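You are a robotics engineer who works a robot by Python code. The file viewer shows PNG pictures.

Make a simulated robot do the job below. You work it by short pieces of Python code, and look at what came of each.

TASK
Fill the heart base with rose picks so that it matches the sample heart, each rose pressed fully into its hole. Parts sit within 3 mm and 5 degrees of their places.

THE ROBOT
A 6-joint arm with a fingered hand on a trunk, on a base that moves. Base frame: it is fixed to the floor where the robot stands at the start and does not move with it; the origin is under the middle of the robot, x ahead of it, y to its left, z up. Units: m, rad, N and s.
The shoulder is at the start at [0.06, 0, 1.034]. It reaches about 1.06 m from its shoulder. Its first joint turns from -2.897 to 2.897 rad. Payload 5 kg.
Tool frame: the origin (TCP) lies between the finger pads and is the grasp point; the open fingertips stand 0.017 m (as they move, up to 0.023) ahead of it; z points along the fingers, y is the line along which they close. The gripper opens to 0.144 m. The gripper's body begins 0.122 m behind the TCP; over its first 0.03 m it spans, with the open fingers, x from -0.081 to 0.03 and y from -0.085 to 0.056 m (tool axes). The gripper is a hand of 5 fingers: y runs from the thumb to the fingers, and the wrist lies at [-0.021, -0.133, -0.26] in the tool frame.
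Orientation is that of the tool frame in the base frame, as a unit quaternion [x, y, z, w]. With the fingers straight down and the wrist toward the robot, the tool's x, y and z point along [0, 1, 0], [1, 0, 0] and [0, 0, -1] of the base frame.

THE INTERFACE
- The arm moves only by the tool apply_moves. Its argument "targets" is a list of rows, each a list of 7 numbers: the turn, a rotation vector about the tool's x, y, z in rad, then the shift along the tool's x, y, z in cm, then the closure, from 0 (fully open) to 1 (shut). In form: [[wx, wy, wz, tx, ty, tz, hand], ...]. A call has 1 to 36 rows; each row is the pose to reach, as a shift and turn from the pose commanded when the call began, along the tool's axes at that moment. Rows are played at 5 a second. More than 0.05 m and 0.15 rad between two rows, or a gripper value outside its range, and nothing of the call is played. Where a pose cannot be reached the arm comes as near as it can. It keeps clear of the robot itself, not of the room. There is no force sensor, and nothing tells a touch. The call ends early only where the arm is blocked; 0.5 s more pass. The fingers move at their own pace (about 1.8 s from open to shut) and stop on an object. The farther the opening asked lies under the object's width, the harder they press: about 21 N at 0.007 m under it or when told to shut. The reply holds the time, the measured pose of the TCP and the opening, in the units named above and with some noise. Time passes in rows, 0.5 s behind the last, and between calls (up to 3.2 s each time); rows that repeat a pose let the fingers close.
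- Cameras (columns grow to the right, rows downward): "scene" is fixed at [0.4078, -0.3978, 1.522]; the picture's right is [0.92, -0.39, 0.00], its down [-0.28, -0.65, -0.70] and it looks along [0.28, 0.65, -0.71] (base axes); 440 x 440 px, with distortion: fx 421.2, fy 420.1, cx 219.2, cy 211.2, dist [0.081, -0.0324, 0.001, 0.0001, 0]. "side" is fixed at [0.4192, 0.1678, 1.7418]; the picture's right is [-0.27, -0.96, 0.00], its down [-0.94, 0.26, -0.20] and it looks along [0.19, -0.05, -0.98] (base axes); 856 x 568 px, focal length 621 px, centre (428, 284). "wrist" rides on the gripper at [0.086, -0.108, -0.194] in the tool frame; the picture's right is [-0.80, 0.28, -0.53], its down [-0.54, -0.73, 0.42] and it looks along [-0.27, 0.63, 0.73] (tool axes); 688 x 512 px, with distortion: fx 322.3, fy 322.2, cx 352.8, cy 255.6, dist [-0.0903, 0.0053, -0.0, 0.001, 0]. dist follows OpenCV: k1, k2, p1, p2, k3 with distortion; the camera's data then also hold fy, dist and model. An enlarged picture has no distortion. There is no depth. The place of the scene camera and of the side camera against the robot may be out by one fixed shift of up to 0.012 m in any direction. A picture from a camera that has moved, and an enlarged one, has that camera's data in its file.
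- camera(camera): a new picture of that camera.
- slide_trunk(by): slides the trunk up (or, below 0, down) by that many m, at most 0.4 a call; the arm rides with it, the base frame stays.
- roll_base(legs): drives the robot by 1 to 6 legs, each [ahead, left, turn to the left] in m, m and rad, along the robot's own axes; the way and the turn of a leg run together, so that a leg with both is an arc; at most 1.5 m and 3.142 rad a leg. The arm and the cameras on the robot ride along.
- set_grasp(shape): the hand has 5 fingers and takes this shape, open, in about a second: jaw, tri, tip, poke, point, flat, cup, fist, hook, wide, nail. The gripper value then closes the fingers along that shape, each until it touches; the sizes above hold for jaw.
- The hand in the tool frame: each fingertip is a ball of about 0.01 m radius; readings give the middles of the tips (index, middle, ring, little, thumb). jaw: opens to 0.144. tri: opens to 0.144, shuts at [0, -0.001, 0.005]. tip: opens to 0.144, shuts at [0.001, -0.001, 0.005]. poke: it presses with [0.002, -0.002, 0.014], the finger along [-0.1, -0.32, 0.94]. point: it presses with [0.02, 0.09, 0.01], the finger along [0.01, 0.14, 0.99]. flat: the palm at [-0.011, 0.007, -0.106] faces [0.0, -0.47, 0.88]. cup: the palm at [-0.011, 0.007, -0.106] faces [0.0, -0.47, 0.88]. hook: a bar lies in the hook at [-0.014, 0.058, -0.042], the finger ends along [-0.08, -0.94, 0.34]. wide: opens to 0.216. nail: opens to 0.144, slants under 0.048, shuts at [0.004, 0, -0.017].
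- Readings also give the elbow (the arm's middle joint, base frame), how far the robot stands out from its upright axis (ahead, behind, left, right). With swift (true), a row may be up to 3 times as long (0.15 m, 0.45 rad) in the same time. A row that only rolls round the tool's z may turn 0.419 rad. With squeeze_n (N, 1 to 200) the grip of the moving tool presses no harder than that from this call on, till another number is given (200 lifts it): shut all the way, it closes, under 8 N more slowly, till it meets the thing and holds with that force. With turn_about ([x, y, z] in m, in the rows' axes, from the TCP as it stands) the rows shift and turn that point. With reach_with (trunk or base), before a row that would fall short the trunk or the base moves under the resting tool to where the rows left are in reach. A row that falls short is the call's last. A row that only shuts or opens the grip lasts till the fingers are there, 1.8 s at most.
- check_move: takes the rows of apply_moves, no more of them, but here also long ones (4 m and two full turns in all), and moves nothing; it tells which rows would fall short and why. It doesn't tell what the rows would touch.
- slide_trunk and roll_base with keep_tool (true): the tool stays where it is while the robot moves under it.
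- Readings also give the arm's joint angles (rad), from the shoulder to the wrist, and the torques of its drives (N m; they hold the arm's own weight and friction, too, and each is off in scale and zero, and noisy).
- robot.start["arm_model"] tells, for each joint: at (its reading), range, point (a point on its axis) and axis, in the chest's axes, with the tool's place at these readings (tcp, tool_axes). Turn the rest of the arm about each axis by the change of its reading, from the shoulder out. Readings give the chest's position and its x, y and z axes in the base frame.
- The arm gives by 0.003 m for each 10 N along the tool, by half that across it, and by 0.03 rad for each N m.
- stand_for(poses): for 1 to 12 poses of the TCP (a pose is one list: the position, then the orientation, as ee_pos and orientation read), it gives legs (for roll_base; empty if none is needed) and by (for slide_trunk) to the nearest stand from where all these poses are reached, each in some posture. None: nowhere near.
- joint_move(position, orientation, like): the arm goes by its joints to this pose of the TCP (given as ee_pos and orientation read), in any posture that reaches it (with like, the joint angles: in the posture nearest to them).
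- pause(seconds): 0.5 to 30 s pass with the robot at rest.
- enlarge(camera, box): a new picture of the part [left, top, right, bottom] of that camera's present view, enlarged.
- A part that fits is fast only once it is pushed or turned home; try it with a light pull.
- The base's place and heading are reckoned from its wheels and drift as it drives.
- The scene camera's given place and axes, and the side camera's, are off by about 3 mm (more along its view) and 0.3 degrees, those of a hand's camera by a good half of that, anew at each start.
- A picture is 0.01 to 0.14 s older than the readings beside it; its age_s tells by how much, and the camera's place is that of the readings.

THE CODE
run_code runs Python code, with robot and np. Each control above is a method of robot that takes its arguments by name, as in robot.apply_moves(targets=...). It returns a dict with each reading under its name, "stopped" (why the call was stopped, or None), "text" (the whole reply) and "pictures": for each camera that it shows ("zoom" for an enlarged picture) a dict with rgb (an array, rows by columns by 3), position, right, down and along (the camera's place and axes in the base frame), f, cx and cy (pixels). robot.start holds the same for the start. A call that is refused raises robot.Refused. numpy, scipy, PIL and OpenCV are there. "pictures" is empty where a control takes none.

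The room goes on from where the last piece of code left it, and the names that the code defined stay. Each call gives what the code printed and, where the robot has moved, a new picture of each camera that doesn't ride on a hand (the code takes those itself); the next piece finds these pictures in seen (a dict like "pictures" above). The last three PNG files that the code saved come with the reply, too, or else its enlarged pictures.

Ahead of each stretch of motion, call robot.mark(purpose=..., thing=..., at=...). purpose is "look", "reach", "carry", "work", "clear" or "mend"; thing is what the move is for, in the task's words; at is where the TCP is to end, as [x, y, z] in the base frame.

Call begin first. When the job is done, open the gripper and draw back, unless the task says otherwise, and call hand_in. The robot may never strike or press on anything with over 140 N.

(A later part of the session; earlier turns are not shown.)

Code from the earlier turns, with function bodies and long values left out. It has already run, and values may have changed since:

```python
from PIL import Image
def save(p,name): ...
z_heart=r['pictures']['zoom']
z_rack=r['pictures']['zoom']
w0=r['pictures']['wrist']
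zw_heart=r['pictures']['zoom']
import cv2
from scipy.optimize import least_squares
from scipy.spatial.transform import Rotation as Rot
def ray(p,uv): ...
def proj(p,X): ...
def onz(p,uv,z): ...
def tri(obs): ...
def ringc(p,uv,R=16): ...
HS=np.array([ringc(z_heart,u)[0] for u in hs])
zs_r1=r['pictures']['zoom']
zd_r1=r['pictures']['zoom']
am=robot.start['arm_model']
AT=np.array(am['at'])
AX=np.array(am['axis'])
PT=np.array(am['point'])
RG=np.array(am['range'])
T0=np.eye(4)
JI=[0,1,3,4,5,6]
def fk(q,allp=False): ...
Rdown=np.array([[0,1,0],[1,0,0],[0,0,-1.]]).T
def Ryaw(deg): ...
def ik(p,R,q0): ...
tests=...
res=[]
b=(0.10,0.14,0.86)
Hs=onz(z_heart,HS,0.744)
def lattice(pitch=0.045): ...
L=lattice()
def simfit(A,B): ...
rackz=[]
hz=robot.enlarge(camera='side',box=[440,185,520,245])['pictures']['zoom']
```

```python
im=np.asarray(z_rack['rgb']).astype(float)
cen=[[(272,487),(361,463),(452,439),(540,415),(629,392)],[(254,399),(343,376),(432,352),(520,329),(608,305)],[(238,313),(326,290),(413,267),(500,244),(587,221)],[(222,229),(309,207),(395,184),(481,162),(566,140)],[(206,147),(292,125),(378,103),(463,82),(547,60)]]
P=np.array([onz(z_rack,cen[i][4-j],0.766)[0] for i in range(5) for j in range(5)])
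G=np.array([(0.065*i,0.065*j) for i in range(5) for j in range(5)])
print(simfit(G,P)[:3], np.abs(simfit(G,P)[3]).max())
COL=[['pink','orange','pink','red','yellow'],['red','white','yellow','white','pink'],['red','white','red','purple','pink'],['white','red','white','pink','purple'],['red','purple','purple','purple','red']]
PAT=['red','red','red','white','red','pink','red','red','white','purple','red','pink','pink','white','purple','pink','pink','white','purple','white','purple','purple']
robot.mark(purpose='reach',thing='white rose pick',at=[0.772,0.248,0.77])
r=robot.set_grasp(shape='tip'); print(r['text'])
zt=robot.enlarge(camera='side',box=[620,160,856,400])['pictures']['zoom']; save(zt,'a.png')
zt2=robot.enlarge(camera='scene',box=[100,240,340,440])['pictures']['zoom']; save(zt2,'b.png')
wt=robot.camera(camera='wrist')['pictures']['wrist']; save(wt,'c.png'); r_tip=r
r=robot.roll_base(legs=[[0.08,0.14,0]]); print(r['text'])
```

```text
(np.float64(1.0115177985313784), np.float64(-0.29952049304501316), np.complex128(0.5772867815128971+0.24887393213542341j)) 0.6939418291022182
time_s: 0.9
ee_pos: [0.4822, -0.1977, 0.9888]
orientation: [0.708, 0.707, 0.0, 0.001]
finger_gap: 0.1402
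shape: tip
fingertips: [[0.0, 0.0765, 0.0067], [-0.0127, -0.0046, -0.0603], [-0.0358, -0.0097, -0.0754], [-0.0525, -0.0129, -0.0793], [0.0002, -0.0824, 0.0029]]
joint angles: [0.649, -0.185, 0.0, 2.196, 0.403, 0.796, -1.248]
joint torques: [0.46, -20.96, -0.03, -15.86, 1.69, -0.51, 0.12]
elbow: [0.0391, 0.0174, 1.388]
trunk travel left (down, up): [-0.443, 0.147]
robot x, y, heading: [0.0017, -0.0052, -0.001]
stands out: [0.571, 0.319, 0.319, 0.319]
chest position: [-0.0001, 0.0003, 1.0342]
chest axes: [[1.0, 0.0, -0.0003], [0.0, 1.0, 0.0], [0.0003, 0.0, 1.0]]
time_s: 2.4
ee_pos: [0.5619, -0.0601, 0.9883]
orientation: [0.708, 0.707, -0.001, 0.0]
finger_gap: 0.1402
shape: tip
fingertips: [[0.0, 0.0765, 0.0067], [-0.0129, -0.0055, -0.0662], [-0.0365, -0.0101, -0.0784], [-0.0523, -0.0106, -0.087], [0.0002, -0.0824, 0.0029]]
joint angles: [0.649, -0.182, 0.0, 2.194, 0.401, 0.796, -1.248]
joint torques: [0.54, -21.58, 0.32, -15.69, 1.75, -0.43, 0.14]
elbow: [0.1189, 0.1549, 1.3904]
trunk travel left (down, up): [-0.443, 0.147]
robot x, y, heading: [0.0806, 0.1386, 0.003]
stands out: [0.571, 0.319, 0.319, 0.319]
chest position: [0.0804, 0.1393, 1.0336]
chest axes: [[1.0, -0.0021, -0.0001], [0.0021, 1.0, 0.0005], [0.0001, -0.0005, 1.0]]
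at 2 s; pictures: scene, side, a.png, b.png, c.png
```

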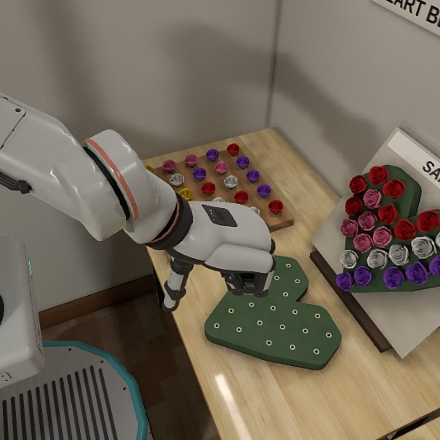

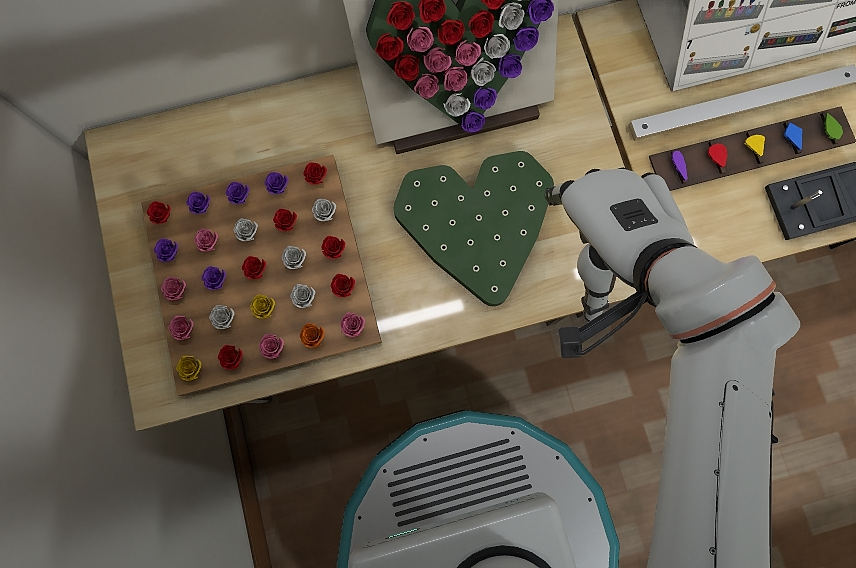

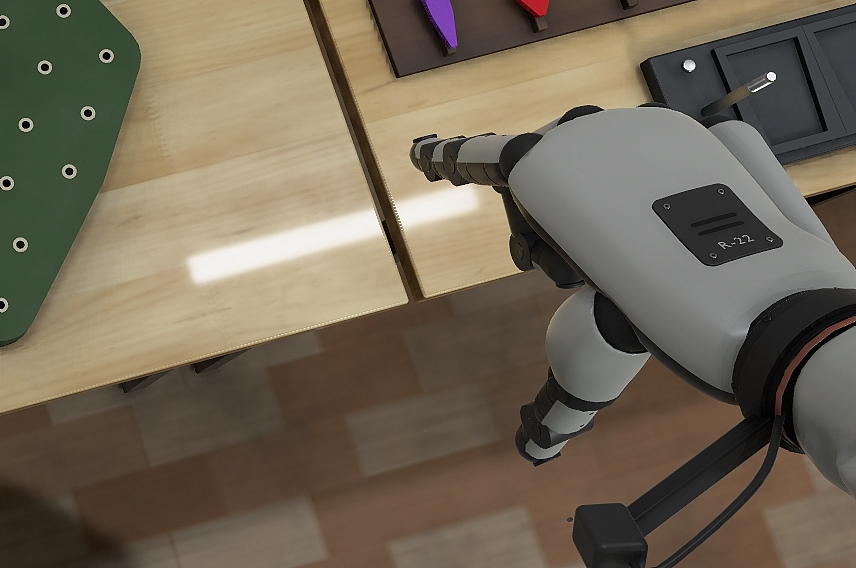

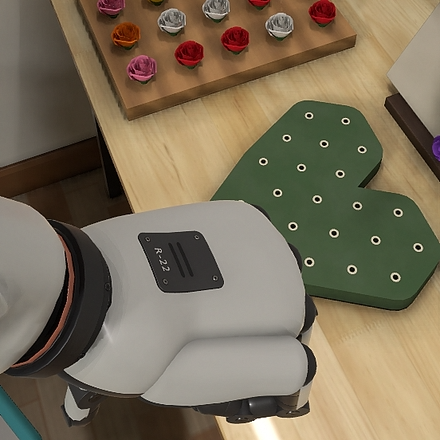

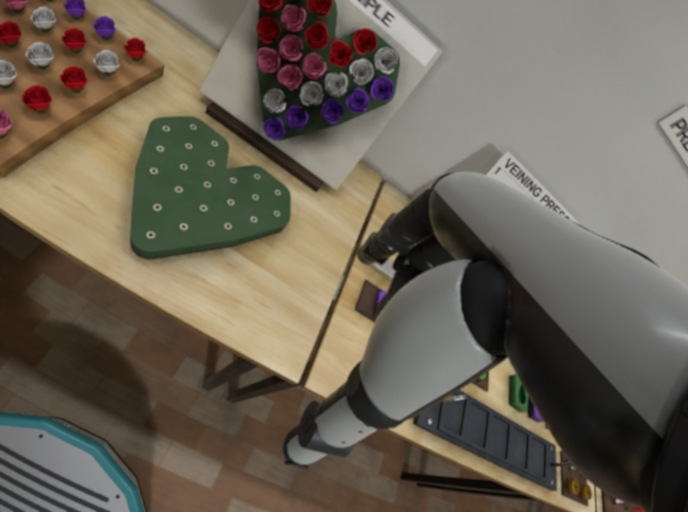

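```python
def cam(name='wrist'):
    r=robot.camera(camera=name); return r['pictures'][name]
def zoom(name,box):
    return robot.enlarge(camera=name,box=[int(round(b)) for b in box])['pictures']['zoom']
rr=robot.camera(camera='wrist'); print(rr.keys(), rr['text'])
ws=[cam() for _ in range(6)]
print(np.array([w['position'] for w in ws])); print(np.array([w['along'] for w in ws]))
w1=ws[0]; save(w1,'a.png')
Hw=onz(z_heart,HS,0.744)
uv=proj(w1,Hw); print(uv.min(0),uv.max(0))
zw1=zoom('wrist',[uv[:,0].min()-15,uv[:,1].min()-15,uv[:,0].max()+15,uv[:,1].max()+15]); save(zw1,'b.png')
zs1=zoom('scene',[200,245,345,390]); save(zs1,'c.png')
```

```text
dict_keys(['stopped', 'text', 'taken', 'pictures']) taken
[[0.4531 0.0276 1.1824]
 [0.4531 0.0276 1.1824]
 [0.4531 0.0276 1.1824]
 [0.4531 0.0276 1.1824]
 [0.4531 0.0276 1.1824]
 [0.4531 0.0276 1.1824]]
[[ 0.6243 -0.2694 -0.7333]
 [ 0.6243 -0.2694 -0.7333]
 [ 0.6243 -0.2694 -0.7333]
 [ 0.6243 -0.2694 -0.7333]
 [ 0.6243 -0.2694 -0.7333]
 [ 0.6243 -0.2694 -0.7333]]
[202.7969 200.9291] [326.502  336.9528]
at 2 s; pictures: a.png, b.png, c.png
```

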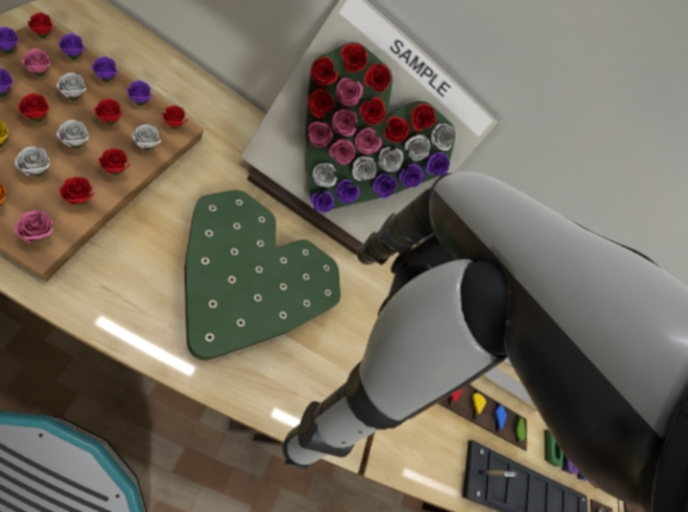

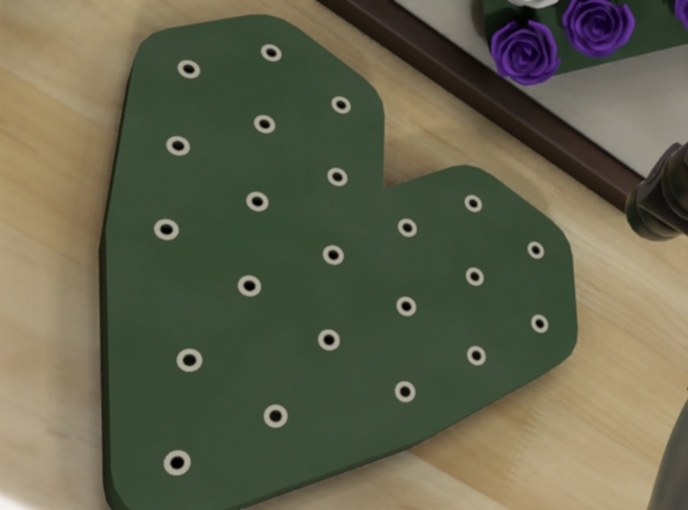

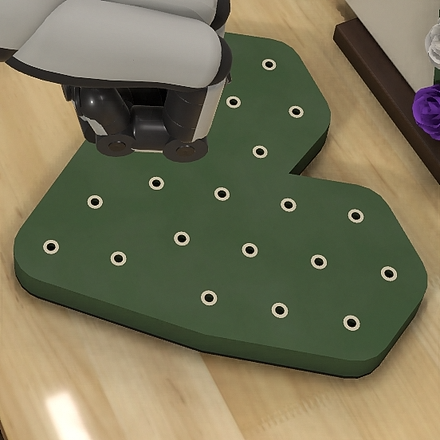

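```python
def patch(p,X,half=0.010,res=0.0001):
    n=int(round(half/res)); g=np.arange(-n,n+1)*res
    gx,gy=np.meshgrid(g,g,indexing='ij')
    Pw=np.c_[X[0]+gx.ravel(),X[1]+gy.ravel(),np.full(gx.size,X[2])]
    uv=proj(p,Pw).astype(np.float32)
    im=cv2.remap(np.asarray(p['rgb']).astype(np.float32),uv[:,0].reshape(gx.shape),uv[:,1].reshape(gx.shape),cv2.INTER_LINEAR,borderValue=(0,0,0))
    return im,g
def ring_t(res):
    n=int(round(0.0066/res)); g=np.arange(-n,n+1)*res; rr=np.hypot(*np.meshgrid(g,g))
    t=np.where(rr<0.0029,0.0,np.where(rr<0.0051,1.0,0.25)).astype(np.float32)
    return cv2.GaussianBlur(t,(0,0),0.0003/res),n
def find_ring(p,X,search=0.006,res=0.0001):
    t,n=ring_t(res)
    im,g=patch(p,X,0.0066+search,res)
    s=cv2.matchTemplate(im.min(axis=2),t,cv2.TM_CCOEFF_NORMED)
    i,j=np.unravel_index(np.argmax(s),s.shape)
    def sub(a,b,c): return 0.5*(a-c)/(a-2*b+c) if a-2*b+c<0 else 0
    di=sub(*s[i-1:i+2,j]) if 0<i<s.shape[0]-1 else 0; dj=sub(*s[i,j-1:j+2]) if 0<j<s.shape[1]-1 else 0
    Y=np.array([X[0]+g[i+n]+di*res,X[1]+g[j+n]+dj*res,X[2]])
    return proj(p,Y)[0],float(s[i,j]),Y
def rings(p,H,search=0.006,thr=0.85):
    o={}
    h,w=p['rgb'].shape[:2]
    for i,X in enumerate(H):
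        uv=proj(p,X)[0]
        if not(5<uv[0]<w-5 and 5<uv[1]<h-5): continue
        u,s,Y=find_ring(p,X,search)
        if s>thr:o[i]=u
    return o
def adj(p,d):
    # camera moved by d: shift (3) and turn (3), in the camera's own axes
    Rc=np.c_[p['right'],p['down'],p['along']]
    R2=Rc@Rot.from_rotvec(d[3:]).as_matrix()
    q=dict(p); q['position']=p['position']+Rc@d[:3]; q['right'],q['down'],q['along']=R2.T
    return q
def holes(h):
    c,s=np.cos(h[3]),np.sin(h[3]); Lq=L*h[4]
    return np.c_[h[0]+c*Lq[:,0]-s*Lq[:,1],h[1]+s*Lq[:,0]+c*Lq[:,1],np.full(22,h[2])]
h0=np.array([0.699,0.0022,0.744,np.radians(-4.5),1.004])
OB={}
for n,p in [('side',z_heart),('scene',zs1),('w0',zw_heart),('w1',zw1)]:
    o=rings(p,holes(h0),0.009); OB[n]=(p,o)
    idx=list(o); uv=np.array([o[i] for i in idx])
    for sc in [1.0]:
        Hh=holes(np.r_[h0[:4],sc])
        s=least_squares(lambda d:(proj(adj(p,d),Hh[idx])-uv).ravel(),np.zeros(6),x_scale=0.01)
        print(n,len(idx),s.x*1000,np.sqrt(np.mean(s.fun**2)), adj(p,s.x)['position']-p['position'])
    print('   plane fit',simfit(L[idx],onz(p,uv,0.744))[:3])
for w,r_ in [(w0,robot.start),(wt,r_tip),(w1,r)]:
    R=Rot.from_quat(r_['orientation']).as_matrix()
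    print(R.T@(w['position']-np.array(r_['ee_pos'])),R.T@w['along'],R.T@w['right'])
```

```text
side 22 [-11.753   -9.3839   5.9701  -8.3329  11.7019   0.7183] 0.06486315464130345 [ 0.0131  0.0086 -0.004 ]
   plane fit (np.float64(1.0060801855569423), np.float64(-4.45567479730931), np.complex128(0.6989506178464612+0.002223991469493624j))
scene 18 [ 4.8962  7.7732 13.159   6.6498 -3.0721  9.485 ] 0.04182948720690426 [ 0.006   0.0015 -0.0148]
   plane fit (np.float64(1.0156516220593657), np.float64(-4.054094811161612), np.complex128(0.7002318868424087+0.0012171516205972954j))
w0 22 [ 0.0792 -2.2575  0.4268 -4.1832 -6.217  -2.2517] 0.06365929671610547 [0.0019 0.001  0.0007]
   plane fit (np.float64(1.0055807041150817), np.float64(-4.524241667444094), np.complex128(0.7016352445483995+5.979549993918469e-05j))
w1 22 [-0.0099 -5.5374 -0.8075 -7.0163 -5.1099 -3.5974] 0.09444302230430322 [0.0035 0.0032 0.0029]
   plane fit (np.float64(1.0008457451933592), np.float64(-4.584942297314088), np.complex128(0.6992681055273059-0.0009773222895408302j))
[ 0.0866 -0.1087 -0.196 ] [-0.2666  0.6246  0.7341] [-0.7975  0.285  -0.5321]
[ 0.0868 -0.1088 -0.1959] [-0.267   0.6251  0.7334] [-0.797   0.2847 -0.5329]
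[ 0.0873 -0.1092 -0.1941] [-0.2675  0.6257  0.7328] [-0.7974  0.2833 -0.533 ]
at 2 s; pictures: none, as the robot has not moved
```

```python
robot.mark(purpose='reach',thing='white rose pick',at=[0.772,0.248,0.77])
r=robot.slide_trunk(by=-0.17); print(r['text']); r2=r
w2=cam(); save(w2,'a.png')
uv=proj(w2,holes(h0)); print(uv.min(0),uv.max(0))
zw2=zoom('wrist',[max(0,uv[:,0].min()-20),max(0,uv[:,1].min()-20),uv[:,0].max()+20,uv[:,1].max()+20]); save(zw2,'b.png')
R=Rot.from_quat(r['orientation']).as_matrix()
print(R.T@(w2['position']-np.array(r['ee_pos'])),R.T@w2['along'],R.T@w2['right'])
```

```text
time_s: 5.0
ee_pos: [0.5595, -0.0587, 0.8201]
orientation: [0.708, 0.707, -0.001, 0.0]
finger_gap: 0.1402
shape: tip
fingertips: [[0.0, 0.0765, 0.0067], [-0.0129, -0.0055, -0.0662], [-0.0365, -0.0101, -0.0784], [-0.0523, -0.0106, -0.087], [0.0002, -0.0824, 0.0029]]
joint angles: [0.649, -0.183, 0.0, 2.192, 0.401, 0.799, -1.248]
joint torques: [0.21, -21.88, 0.49, -16.15, 1.71, -0.58, 0.07]
elbow: [0.1183, 0.1535, 1.2172]
trunk travel left (down, up): [-0.273, 0.317]
robot x, y, heading: [0.0807, 0.1388, 0.003]
stands out: [0.571, 0.319, 0.319, 0.319]
chest position: [0.0803, 0.1392, 0.8638]
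chest axes: [[1.0, -0.0021, -0.0003], [0.0021, 1.0, 0.0], [0.0003, 0.0, 1.0]]
[234.2557 128.536 ] [389.7528 294.884 ]
[ 0.0875 -0.1066 -0.1951] [-0.2672  0.6262  0.7324] [-0.7977  0.2828 -0.5327]
at 5 s; pictures: scene, side, a.png, b.png
```

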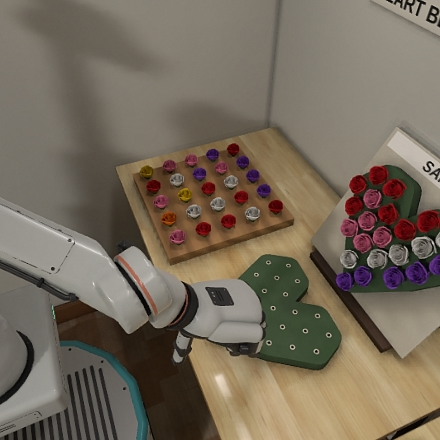

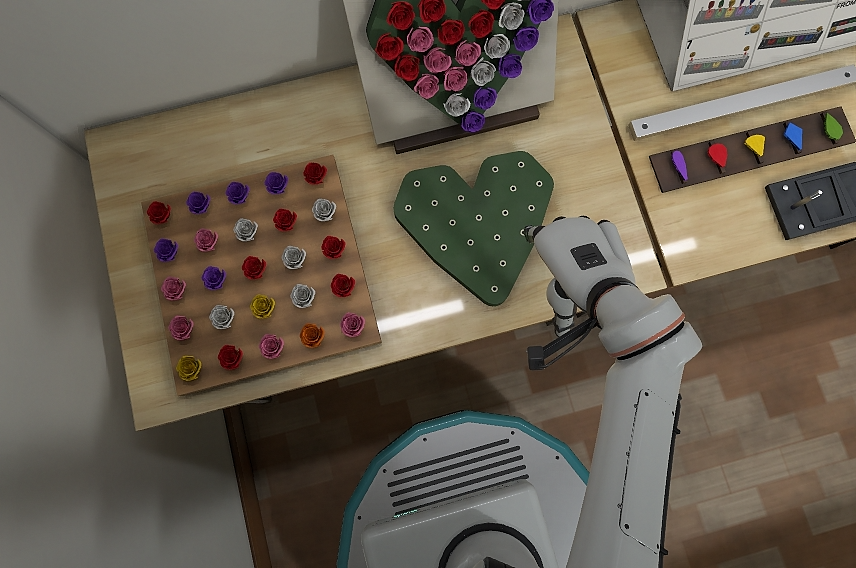

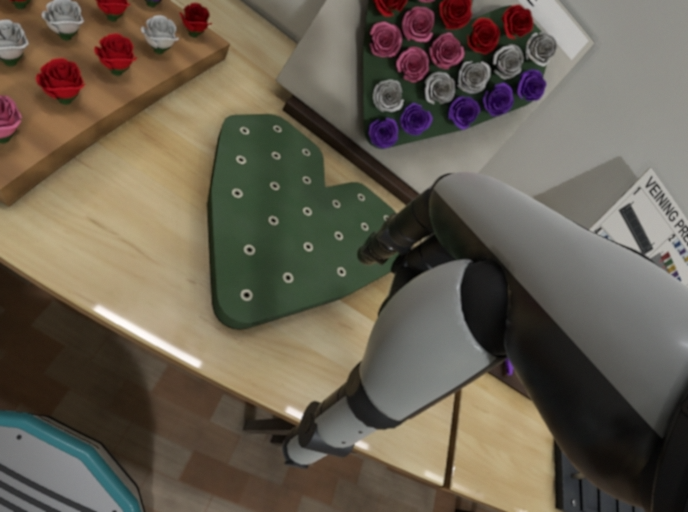

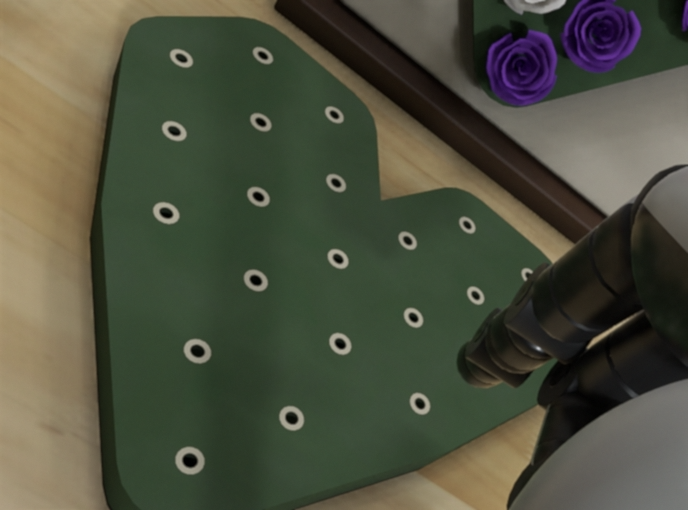

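```python
print(w2['position'],w1['position'],wt['position'],w0['position'])
OB['w2']=(zw2,rings(zw2,holes(h0),0.009))
# rack top corners, refined by edge fits
def bundle(OB,extra=None):
    wn=[n for n in OB if n[0]=='w']
    def unpack(x):
        return x[:5],x[5:8],x[8:14],x[14:20],x[20:26],x[26:29],x[29:].reshape(-1,6)
    def cams(x):
        h,sh,ds,dc,dw,od,dn=unpack(x); C={}
        for n,(p,o) in OB.items():
            if n[0]=='w':
                q=adj(p,dw+dn[wn.index(n)])
                if n=='w0':
                    Rz=Rot.from_euler('z',od[2]).as_matrix()
                    for k in ['position','right','down','along']: q[k]=Rz@q[k]
                    q['position']=q['position']+[od[0],od[1],0]
            else:
                q=adj(p,ds if n.startswith('side') else dc)
                Rz=Rot.from_euler('z',od[2]).as_matrix()
                for k in ['position','right','down','along']: q[k]=Rz@q[k]
                q['position']=q['position']+sh+[od[0],od[1],0]
            C[n]=q
        return C
    def f(x):
        h,sh,ds,dc,dw,od,dn=unpack(x); Hh=holes(h); C=cams(x); res=[]
        for n,(p,o) in OB.items():
            idx=list(o); res.append((proj(C[n],Hh[idx])-np.array([o[i] for i in idx])).ravel()/0.15)
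        sg=np.array([.003,.003,.005,.005,.005,.005])
        res+= [[(h[4]-1)/0.003],sh/0.007,ds/sg,dc/sg,dw/np.array([.0017,.0017,.002,.003,.003,.003]),od/np.array([.003,.003,.003]),(dn/np.array([.0004]*3+[.001]*3)).ravel()]
        return np.concatenate(res)
    x0=np.r_[h0,np.zeros(24+6*len(wn))]
    s=least_squares(f,x0,x_scale=0.001)
    cov=np.linalg.inv(s.jac.T@s.jac)
    return unpack(s.x),unpack(np.sqrt(np.diag(cov))),cams(s.x),s
B,SD,C,s=bundle(OB)
for n,a,b in zip('h sh ds dc dw od dn'.split(),B,SD): print(n,a*1000,'+-',(b*1000).round(1) if n!='dn' else '')
print(s.cost)
```

```text
[0.4533 0.0292 1.0152] [0.4531 0.0276 1.1824] [ 0.3732 -0.1105  1.1844] [ 0.3734 -0.1108  1.1843]
h [695.6734   0.1542 745.3253 -76.8173 996.0014] +- [1.9 1.8 2.  2.3 2.1]
sh [  5.5091   2.739  -11.1858] +- [2.8 2.8 3.3]
ds [-3.2062 -2.7906 -3.5794 -6.862  10.2048 -0.6802] +- [2.4 2.2 2.9 1.3 1.1 2.2]
dc [-1.3038  4.6007  2.4714  6.0095 -3.8414  8.3758] +- [2.2 2.3 2.9 0.9 1.8 1.7]
dw [ 0.3993  0.053  -0.9118 -3.685  -5.3684 -3.6153] +- [1.7 1.7 1.9 1.3 1.1 1.7]
od [ 0.5796 -0.9086  0.3082] +- [0.6 0.8 1.1]
dn [[-0.2261  0.2123  0.3369 -0.0354 -1.2125  0.1029]
 [ 0.2782 -1.0474 -0.2737 -0.1882  0.3358 -0.4344]
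 [-0.0299  0.8381 -0.0997 -0.1858  0.2802 -0.0702]] +- 
53.437779702490154
at 5 s; pictures: none, as the robot has not moved
```

```python
def fix(p,n):
    q=dict(p)
    for k in ['position','right','down','along']: q[k]=C[n][k]
    return q
zr=fix(z_rack,'side')
print(onz(zr,[(589,21),(169,124),(246,540)],B[0][2]), onz(fix(zd_r1,'side'),(733,441),B[0][2]))
for a,b in [((571,342),(100,232)),((519,129),(243,187)),((302,186),(189,91))]:
    print(tri([(fix(zd_r1,'side'),a),(fix(zs_r1,'scene'),b)]))
for z in [0.762,0.766,0.77]:
    P=np.array([onz(zr,cen[i][4-j],z)[0] for i in range(5) for j in range(5)])
    print(z,simfit(G,P)[:3], np.abs(simfit(G,P)[3]).max())
# centre petals in the close side pictures
cp=[(0,(88,167),4,4),(0,(319,113),4,3),(0,(544,56),4,2),(0,(133,384),3,4),(0,(366,325),3,3),(0,(592,267),3,2),(0,(817,209),3,1),(0,(638,487),2,2),(3,(75,59),2,2),(3,(122,284),1,2),(3,(352,222),1,1),(3,(581,161),1,0),(3,(171,512),0,2),(3,(405,450),0,1),(3,(637,388),0,0)]
Pc=np.array([onz(fix(rackz[k],'side'),u,0.7755)[0] for k,u,i,j in cp]);Gc=np.array([(0.065*i,0.065*j) for k,u,i,j in cp])
print(simfit(Gc,Pc))
w2c=fix(w2,'w2'); im=np.asarray(w2['rgb']).copy()
zz=zoom('wrist',[20,0,240,140]); zzc=fix(zz,'w2'); im=np.asarray(zz['rgb']).copy()
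sc,an,t,_=simfit(Gc,Pc)
for i in range(5):
    for j in range(2):
        c=t+sc*np.exp(1j*np.radians(an))*(0.065*i+0.065j*j)
        for z in [0.7453,0.7755]:
            u=proj(zzc,[c.real,c.imag,z])[0]; cv2.circle(im,(int(u[0]),int(u[1])),2,(0,255,255),-1)
Image.fromarray(im).save('a.png')
```

```text
[[0.8666 0.2055 0.7453]
 [0.8698 0.5325 0.7453]
 [0.5481 0.5366 0.7453]] [[0.5395 0.2081 0.7453]]
(array([0.5763, 0.2446, 0.7752]), [np.float64(0.0002532241708851878), np.float64(0.0002532241708853896)])
(array([0.6408, 0.2438, 0.7759]), [np.float64(0.0004963548696406642), np.float64(0.0004963548696407435)])
(array([0.6409, 0.3084, 0.7755]), [np.float64(0.00014773716346426412), np.float64(0.00014773716346409198)])
0.762 (np.float64(1.0016350322989505), np.float64(-0.3488321537730765), np.complex128(0.5762040437141835+0.24509265702192168j)) 1.05201424740873
0.766 (np.float64(0.997515927266992), np.float64(-0.34883215377307825), np.complex128(0.5755947755359996+0.24479334291027843j)) 1.047687963841755
0.77 (np.float64(0.9933968222350336), np.float64(-0.3488321537730797), np.complex128(0.5749855073578152+0.24449402879863505j)) 1.0433616802750278
(np.float64(0.9997494330728468), np.float64(-0.3946631460890353), np.complex128(0.5756853757776397+0.2438268672330398j), array([ 0.5135+0.7958j, -0.5373-0.0842j, -0.273 -0.0038j, -0.0525+0.1212j, -0.0532-0.8061j,  0.1766-0.3023j,  0.4791-0.0321j, -0.2528+0.4834j, -0.0635-0.9757j,
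       -0.3865-0.1623j,  0.1455+0.0739j,  0.478 +0.1178j, -0.0874+0.279j , -0.1052+0.2574j,  0.0188+0.238j ]))
at 5 s; pictures: a.png
```

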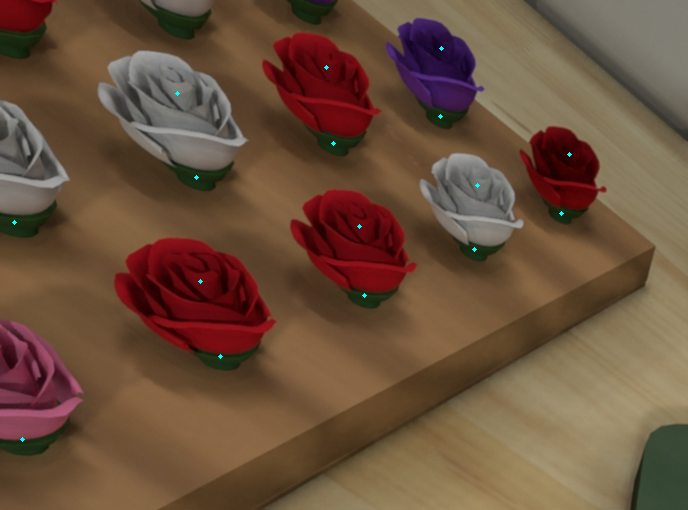

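```python
def rackxy(i,j): 
    c=RK[0]+1j*RK[1]+np.exp(1j*RK[2])*(0.065*i+0.065j*j); return np.array([c.real,c.imag])
RK=np.array([0.5757,0.2442,np.radians(-0.37)])
def onplane(p,uv,xy):
    n=np.r_[xy-p['position'][:2],0]; n/=np.linalg.norm(n); d=ray(p,uv)
    t=((np.r_[xy,0]-p['position'])@n)/(d@n); X=p['position']+d*t[:,None]
    return np.c_[(X[:,:2]-xy)@np.array([-n[1],n[0]]),X[:,2]]
print(onplane(zzc,[(117,283),(273,322),(195,267),(194,350),(257,345),(160,330)],rackxy(1,0)))
print(onplane(zzc,[(292,227),(415,267),(357,215)],rackxy(2,0)))
print(onplane(zzc,[(420,184),(522,224),(475,175)],rackxy(3,0)))
print(tri([(fix(zd_r1,'side'),(519,129)),(zzc,(195,267))]))
zz2=zoom('wrist',[25,50,95,110]); save(zz2,'a.png')
```

```text
[[ 0.0195  0.7696]
 [-0.0165  0.7632]
 [ 0.0003  0.7802]
 [ 0.0061  0.7467]
 [-0.0109  0.7523]
 [ 0.0131  0.7535]]
[[ 0.0198  0.767 ]
 [-0.0173  0.7647]
 [ 0.0002  0.7797]]
[[ 0.0203  0.766 ]
 [-0.0178  0.7661]
 [ 0.0009  0.7794]]
(array([0.6395, 0.2433, 0.7811]), [np.float64(0.0003454571537631433), np.float64(0.0003454571537632391)])
at 5 s; pictures: a.png
```

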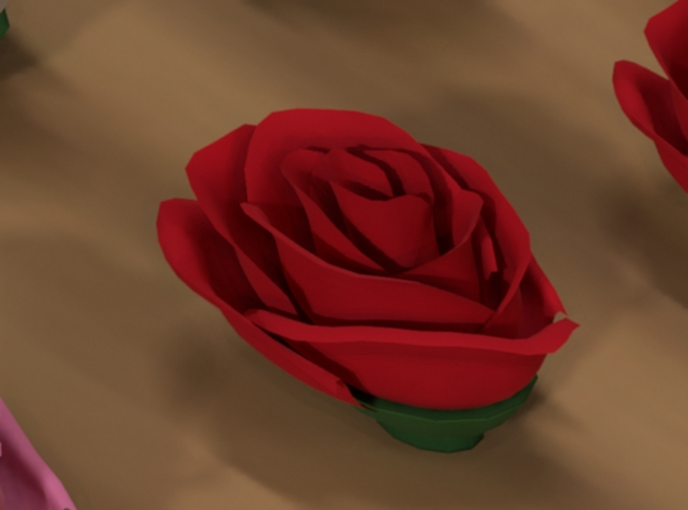

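```python
CMD={'p':np.array([0.5615,-0.0588,0.8192]),'R':Ryaw(0.12),'yaw':0.12,'h':0.0}
LOG=[]
def rows_of(path):
    rows=[]
    for p,yaw,h in path:
        R=Ryaw(yaw) if np.isscalar(yaw) else yaw
        rows.append(list(map(float,np.r_[Rot.from_matrix(CMD['R'].T@R).as_rotvec(),100*CMD['R'].T@(np.array(p)-CMD['p']),h])))
    return rows
def play(path,quiet=False,**kw):
    r=robot.apply_moves(targets=rows_of(path),**kw)
    p,yaw,h=path[-1]
    CMD.update(p=np.array(p,float),R=Ryaw(yaw) if np.isscalar(yaw) else yaw,h=h)
    if np.isscalar(yaw): CMD['yaw']=yaw
    e=np.array(r['ee_pos'])-CMD['p']; er=Rot.from_matrix(Rot.from_quat(r['orientation']).as_matrix()@CMD['R'].T).as_rotvec()
    LOG.append((dict(CMD),{k:v for k,v in r.items() if k not in('pictures','text')}))
    if not quiet or r['stopped']: print(f"t={r['time_s']} cmd={CMD['p']} err={(e*1000).round(1)} rot={(er*1000).round(1)} gap={r['finger_gap']} idx={r['fingertips'][0]} th={r['fingertips'][4]} stop={r['stopped']}")
    return r
def sm(t): t=np.clip(t,0,1); return t*t*(3-2*t)
def transit(p1,yaw1,h1,zc,step=0.032,p0=None,yaw0=None,h0_=None,nmin=4):
    # one flowing arc: up to the clear height zc, across, and down to p1
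    p0=CMD['p'] if p0 is None else np.array(p0); yaw0=CMD['yaw'] if yaw0 is None else yaw0; h0_=CMD['h'] if h0_ is None else h0_
    p1=np.array(p1,float); d=np.linalg.norm(p1[:2]-p0[:2])
    n=max(nmin,int(np.ceil(1.5*d/0.047)),int(np.ceil(1.5*abs(np.radians(yaw1-yaw0))/0.14)))
    out=[]
    for k in range(1,n+1):
        t=k/n; s=sm(t); p=p0+(p1-p0)*s
        p[2]=zc+(p0[2]-zc)*(1-sm(t/0.3))+(p1[2]-zc)*sm((t-0.7)/0.3)
        out.append((p,yaw0+(yaw1-yaw0)*s,h0_+(h1-h0_)*min(1,t/0.6)))
    return out
path=transit(np.r_[rackxy(3,0),0.802],25,0.63,0.82)
print(len(path), robot.check_move(targets=rows_of(path))['text'])
robot.mark(purpose='reach',thing='white rose pick',at=list(map(float,np.r_[rackxy(3,0),0.772])))
r=play(path); print(r['text'])
w3=cam(); save(w3,'a.png'); zw3=zoom('wrist',[255,240,425,400]); save(zw3,'b.png')
zs3=zoom('scene',[205,150,305,250]); save(zs3,'c.png')
```

```text
12 every row is in reach
fingertips at the last pose, as now bent (base frame): [[0.841, 0.274, 0.795], [0.772, 0.228, 0.867], [0.778, 0.205, 0.88], [0.784, 0.19, 0.888], [0.697, 0.207, 0.798]]
t=8.4 cmd=[0.7707 0.2429 0.802 ] err=[ 1.8 -1.   0.8] rot=[ -3.4   2.1 -10.5] gap=0.0531 idx=[-0.0006, 0.0368, 0.006] th=[-0.0002, -0.0381, 0.0038] stop=None
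time_s: 8.4
ee_pos: [0.7725, 0.2419, 0.8028]
orientation: [0.542, 0.841, -0.002, 0.0]
finger_gap: 0.0531
shape: tip
fingertips: [[-0.0006, 0.0368, 0.006], [-0.0122, -0.0051, -0.0673], [-0.035, -0.0109, -0.0784], [-0.0511, -0.0116, -0.0873], [-0.0002, -0.0381, 0.0038]]
joint angles: [-0.056, 0.264, 0.0, 1.728, 0.236, 0.672, -0.824]
joint torques: [0.44, -38.91, 0.53, -16.05, 1.08, -1.17, 0.07]
elbow: [0.2693, 0.1478, 1.1969]
joints allow a turn about the tool's z of: [0.175, -1.745]
trunk travel left (down, up): [-0.273, 0.317]
robot x, y, heading: [0.0807, 0.1389, 0.003]
stands out: [0.764, 0.319, 0.319, 0.319]
chest position: [0.0812, 0.1402, 0.8632]
chest axes: [[1.0, -0.0021, -0.0011], [0.0021, 1.0, -0.0005], [0.0011, 0.0005, 1.0]]
at 8 s; pictures: scene, side, a.png, b.png, c.png
```

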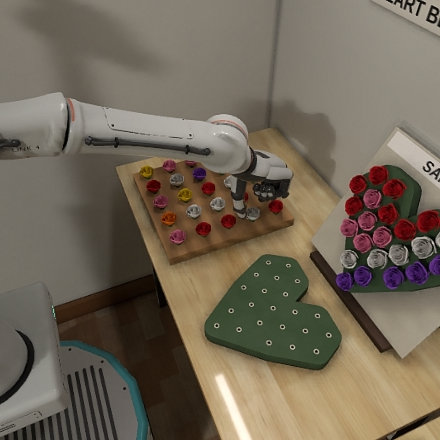

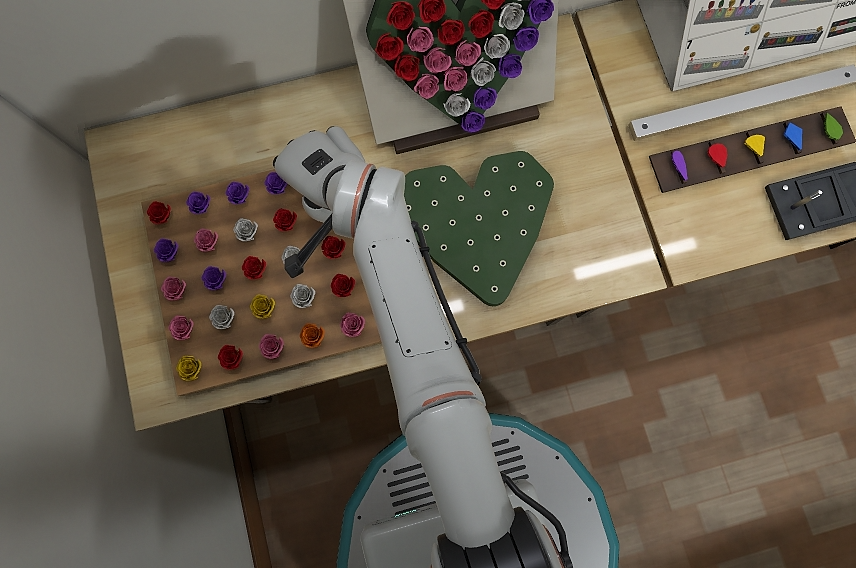

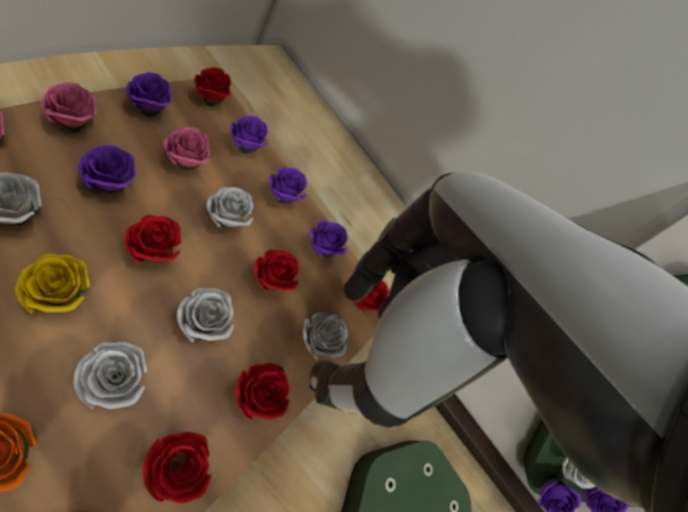

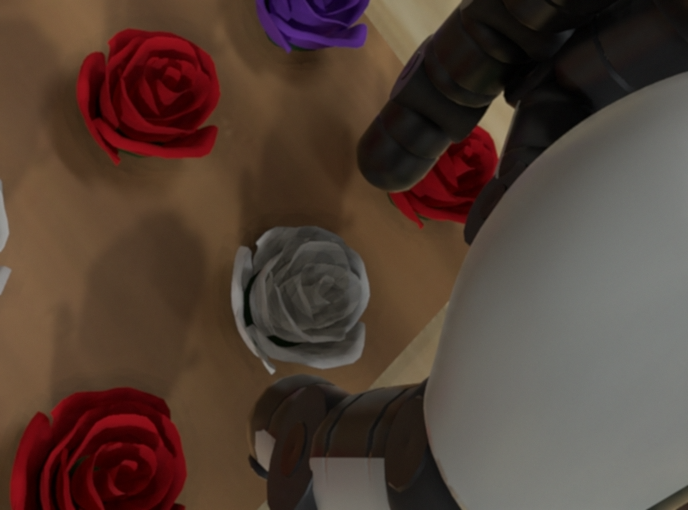

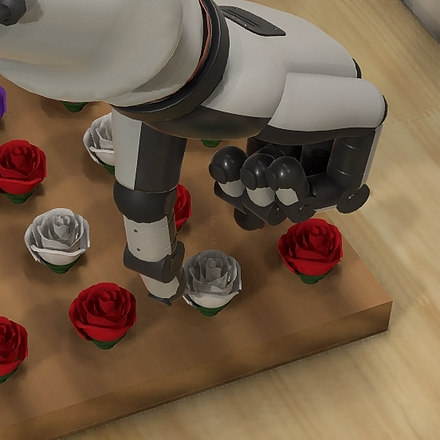

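```python
DW=B[4].copy()
def wc(p): return adj(p,DW)
print(onz(wc(zw3),[(322,287),(168,76),(131,468)],0.7795), rackxy(3,0),rackxy(3,1),rackxy(2,0))
def toolpose(r): return np.array(r['ee_pos']),Rot.from_quat(r['orientation']).as_matrix()
pe,Re=toolpose(r)
print(Re.T@(w3['position']-pe),Re.T@w3['along'],Re.T@w3['right'])
im=np.asarray(zw3['rgb']).copy()
for k in [0,4]:
    X=pe+Re@np.array(r['fingertips'][k]); q=wc(zw3); u=proj(q,X)[0]; rad=q['f']*0.01/np.linalg.norm(X-q['position'])
    cv2.circle(im,(int(u[0]),int(u[1])),int(rad),(0,255,255),1)
Image.fromarray(im).save('a.png')
Hh=holes(B[0])
for yaw in [-5,-35]:
    path=transit(np.r_[Hh[3,:2],0.81],yaw,0.63,0.83)
    print(robot.check_move(targets=rows_of(path))['text'])
print(np.array([fk(np.array(r['joint angles']))[:3,3]])@np.array(r['chest axes'])+r['chest position'])
OB['w3']=(w3,rings(w3,Hh,0.006)); print(OB['w3'][1], [onz(wc(w3),u,Hh[0,2])[0]-Hh[i] for i,u in OB['w3'][1].items()])
```

```text
[[0.7708 0.2414 0.7795]
 [0.7719 0.307  0.7795]
 [0.7082 0.2411 0.7795]] [0.7707 0.2429] [0.7711 0.3079] [0.7057 0.2434]
[ 0.0862 -0.1091 -0.1938] [-0.266   0.6268  0.7324] [-0.7969  0.2845 -0.5328]
every row is in reach
fingertips at the last pose, as now bent (base frame): [[0.803, -0.1, 0.804], [0.76, -0.109, 0.877], [0.753, -0.13, 0.888], [0.749, -0.146, 0.898], [0.728, -0.093, 0.806]]
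every row is in reach
fingertips at the last pose, as now bent (base frame): [[0.796, -0.118, 0.804], [0.754, -0.104, 0.877], [0.738, -0.119, 0.888], [0.727, -0.131, 0.898], [0.735, -0.074, 0.806]]
[[0.7725 0.2421 0.8016]]
{0: array([427.6947, 469.137 ]), 4: array([390.1496, 484.3458])} [array([ 0.0022, -0.0008,  0.    ]), array([ 0.0021, -0.0009,  0.    ])]
at 8 s; pictures: scene, side, a.png
```

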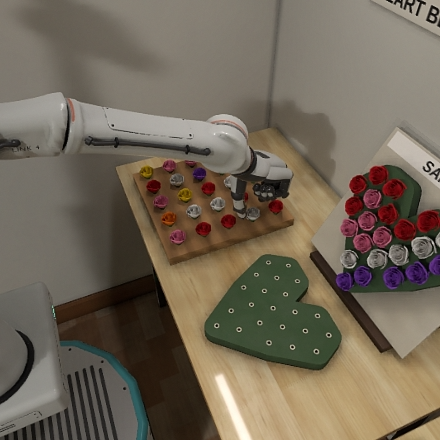

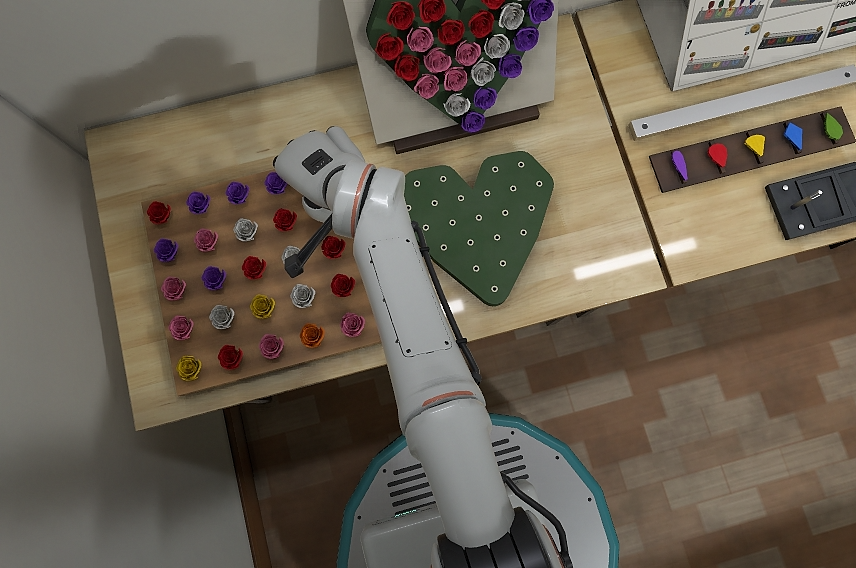

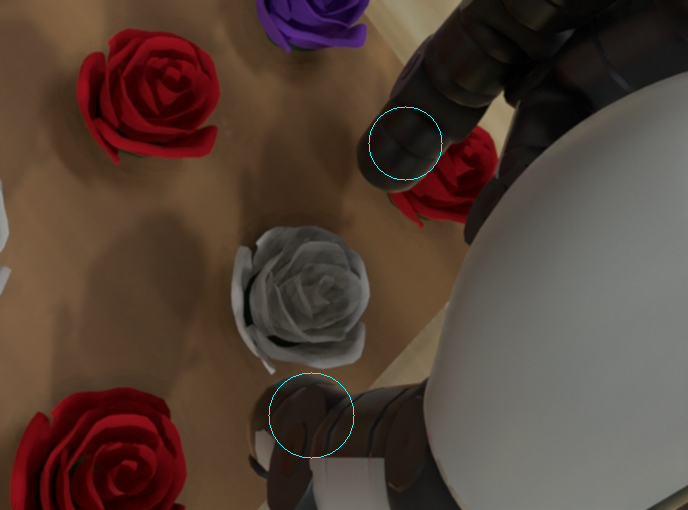

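```python
xy=rackxy(3,0)+[-0.0008,-0.0004]
path=[(np.r_[xy,z],25,0.63) for z in [0.793,0.780,0.773,0.771]]+[(np.r_[xy,0.771],25,1.0)]*2
r=play(path,squeeze_n=8); print(r['text'])
zw4=zoom('wrist',[280,270,400,360]); save(zw4,'a.png'); w4=cam(); r4=r
zs4=zoom('scene',[215,175,290,250]); save(zs4,'b.png')
```

```text
t=11.4 cmd=[0.7699 0.2425 0.771 ] err=[ 0.2 -2.9 -0.4] rot=[ -4.    4.9 -10.5] gap=0.0328 idx=[0.0017, 0.0255, 0.0062] th=[-0.0007, -0.0287, 0.0043] stop=None
time_s: 11.4
ee_pos: [0.7701, 0.2396, 0.7706]
orientation: [0.542, 0.841, -0.003, -0.001]
finger_gap: 0.0328
shape: tip
fingertips: [[0.0017, 0.0255, 0.0062], [-0.0118, -0.0059, -0.0782], [-0.0352, -0.0097, -0.0894], [-0.0517, -0.0091, -0.0967], [-0.0007, -0.0287, 0.0043]]
joint angles: [-0.054, 0.29, 0.0, 1.773, 0.305, 0.599, -0.864]
joint torques: [0.54, -39.31, 0.65, -16.02, 1.08, -1.19, 0.16]
elbow: [0.278, 0.145, 1.194]
joints allow a turn about the tool's z of: [0.0, -1.745]
trunk travel left (down, up): [-0.273, 0.317]
robot x, y, heading: [0.0807, 0.1388, 0.003]
stands out: [0.762, 0.319, 0.319, 0.319]
chest position: [0.0813, 0.1402, 0.8632]
chest axes: [[1.0, -0.0021, -0.0012], [0.0021, 1.0, -0.0006], [0.0012, 0.0005, 1.0]]
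at 11 s; pictures: scene, side, a.png, b.png
```

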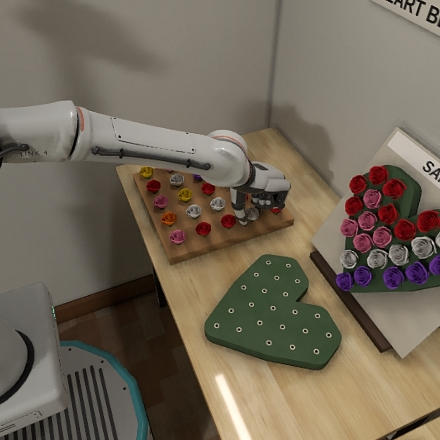

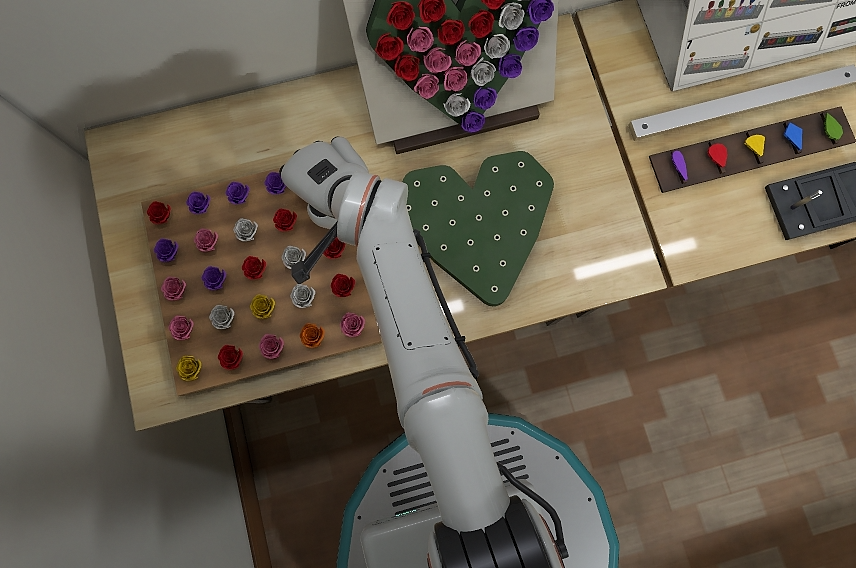

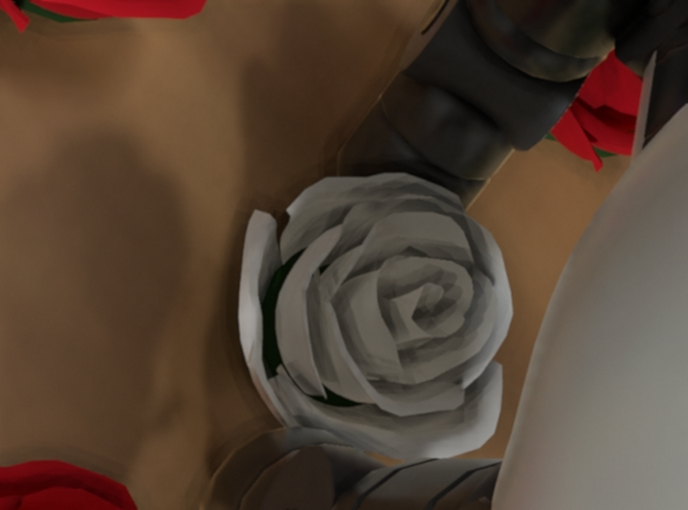

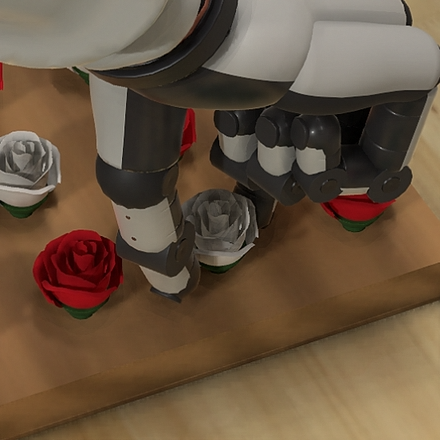

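```python
def fkw(r):
    T=fk(np.array(r['joint angles'])); A=np.array(r['chest axes']).T
    return A@T[:3,3]+r['chest position'],A@T[:3,:3]
print(fkw(r4)[0], w4['position']-Ryaw(25)@np.array([0.0865,-0.1086,-0.1948]))
robot.mark(purpose='carry',thing='white rose pick',at=list(map(float,np.r_[Hh[3,:2],0.772])))
path=[(np.r_[xy,z],25,1.0) for z in [0.776,0.786,0.798,0.810,0.816]]
r=play(path); print(fkw(r)[0]); r5=r
zw5=zoom('wrist',[280,270,400,360]); save(zw5,'a.png'); w5=cam()
zs5=zoom('scene',[215,165,290,240]); save(zs5,'b.png')
zw5b=zoom('wrist',[260,280,380,370]); save(zw5b,'c.png')
```

```text
[0.7704 0.2409 0.7705] [0.7721 0.244  0.771 ]
t=12.9 cmd=[0.7699 0.2425 0.816 ] err=[ 2.6 -0.7 -0.6] rot=[-3.4  2.1 -1.6] gap=0.0328 idx=[0.0017, 0.0255, 0.0062] th=[-0.0007, -0.0287, 0.0043] stop=None
[0.7721 0.2405 0.8157]
at 13 s; pictures: scene, side, a.png, b.png, c.png
```

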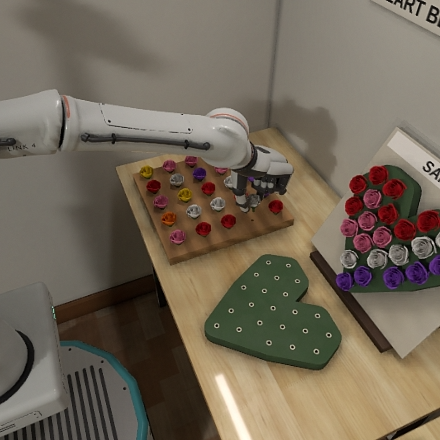

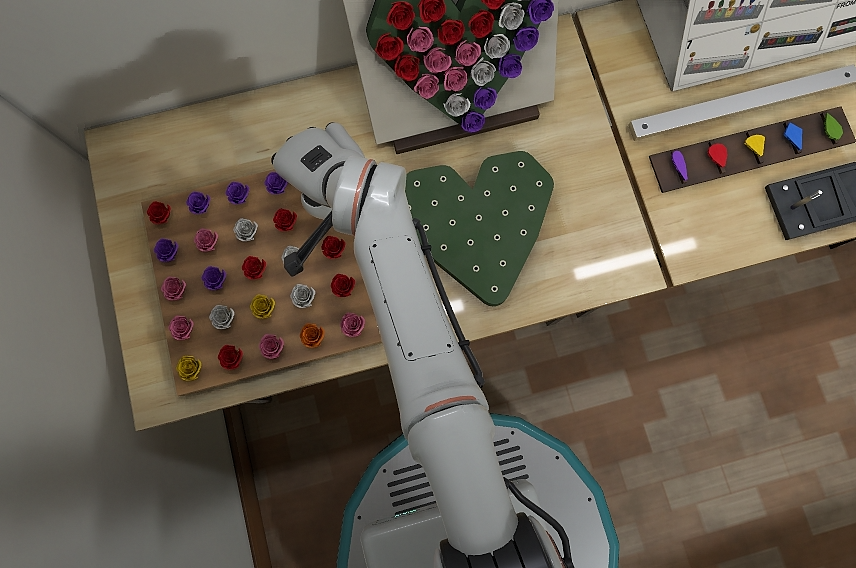

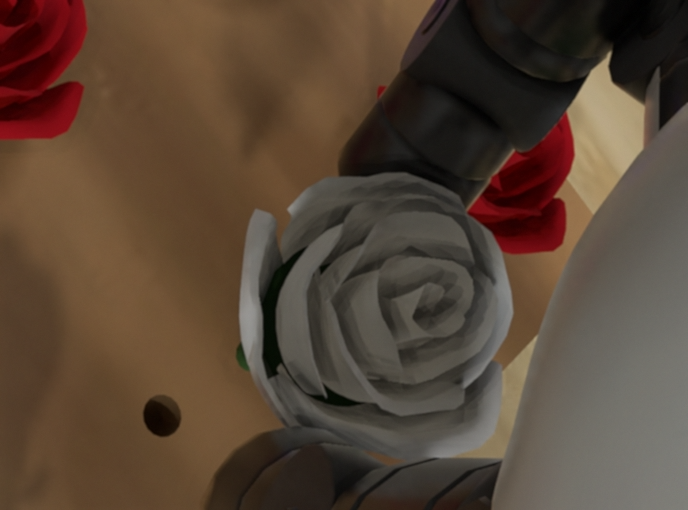

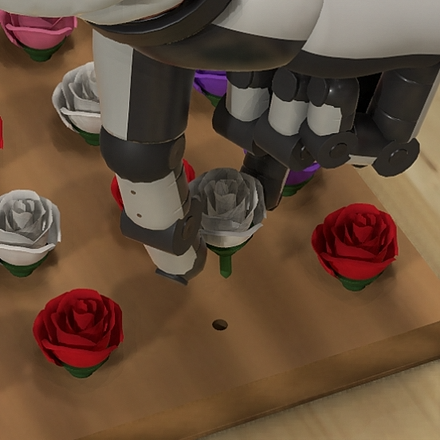

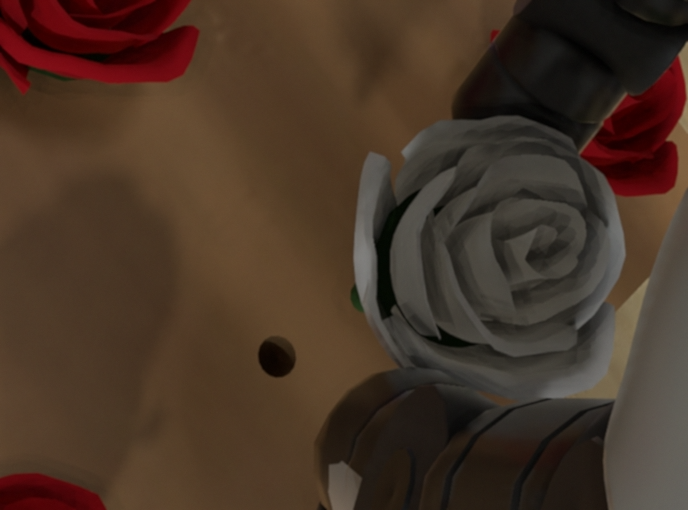

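```python
ZH=B[0][2]
q5=wc(zw5); s5=fix(zs5,'scene')
print('hole',onz(q5,(162,415),ZH),onz(s5,(220,325),ZH),tri([(q5,(162,415)),(s5,(220,325))]))
X,e=tri([(q5,(246,355)),(s5,(226,278))]); print('tip',X,e)
Xt,e=tri([(q5,(432,293)),(s5,(227,186))]); print('top',Xt,e)
pe,Re=toolpose(r5); print(Re.T@(X-pe),Re.T@(Xt-pe),Re.T@(w5['position']-pe),Re.T@w5['along'],Re.T@w5['right'])
print(w5['position']-w4['position'], np.array(r5['ee_pos'])-r4['ee_pos'])
a=zoom('scene',[243,199,263,223]); save(a,'a.png'); zs5c=a
b=zoom('wrist',[296,318,336,353]); save(b,'b.png'); zw5c=b
print(a['f'],b['f'])
```

```text
hole [[0.7719 0.2411 0.7453]] [[0.769  0.2416 0.7453]] (array([0.7699, 0.2412, 0.7464]), [np.float64(0.0013262730576916787), np.float64(0.0013262730576919406)])
tip [0.7726 0.2429 0.7728] [np.float64(0.0018812285061976812), np.float64(0.0018812285061972473)]
top [0.7678 0.2405 0.8285] [np.float64(0.0008296301586140832), np.float64(0.0008296301586142975)]
[0.0011 0.0007 0.0425] [ 0.0008 -0.0048 -0.0131] [ 0.0865 -0.1091 -0.1954] [-0.2672  0.6263  0.7324] [-0.7964  0.2844 -0.5337]
[ 0.0004 -0.0015  0.0452] [0.0024 0.0022 0.0448]
6531.1 3782.6
at 13 s; pictures: a.png, b.png
```

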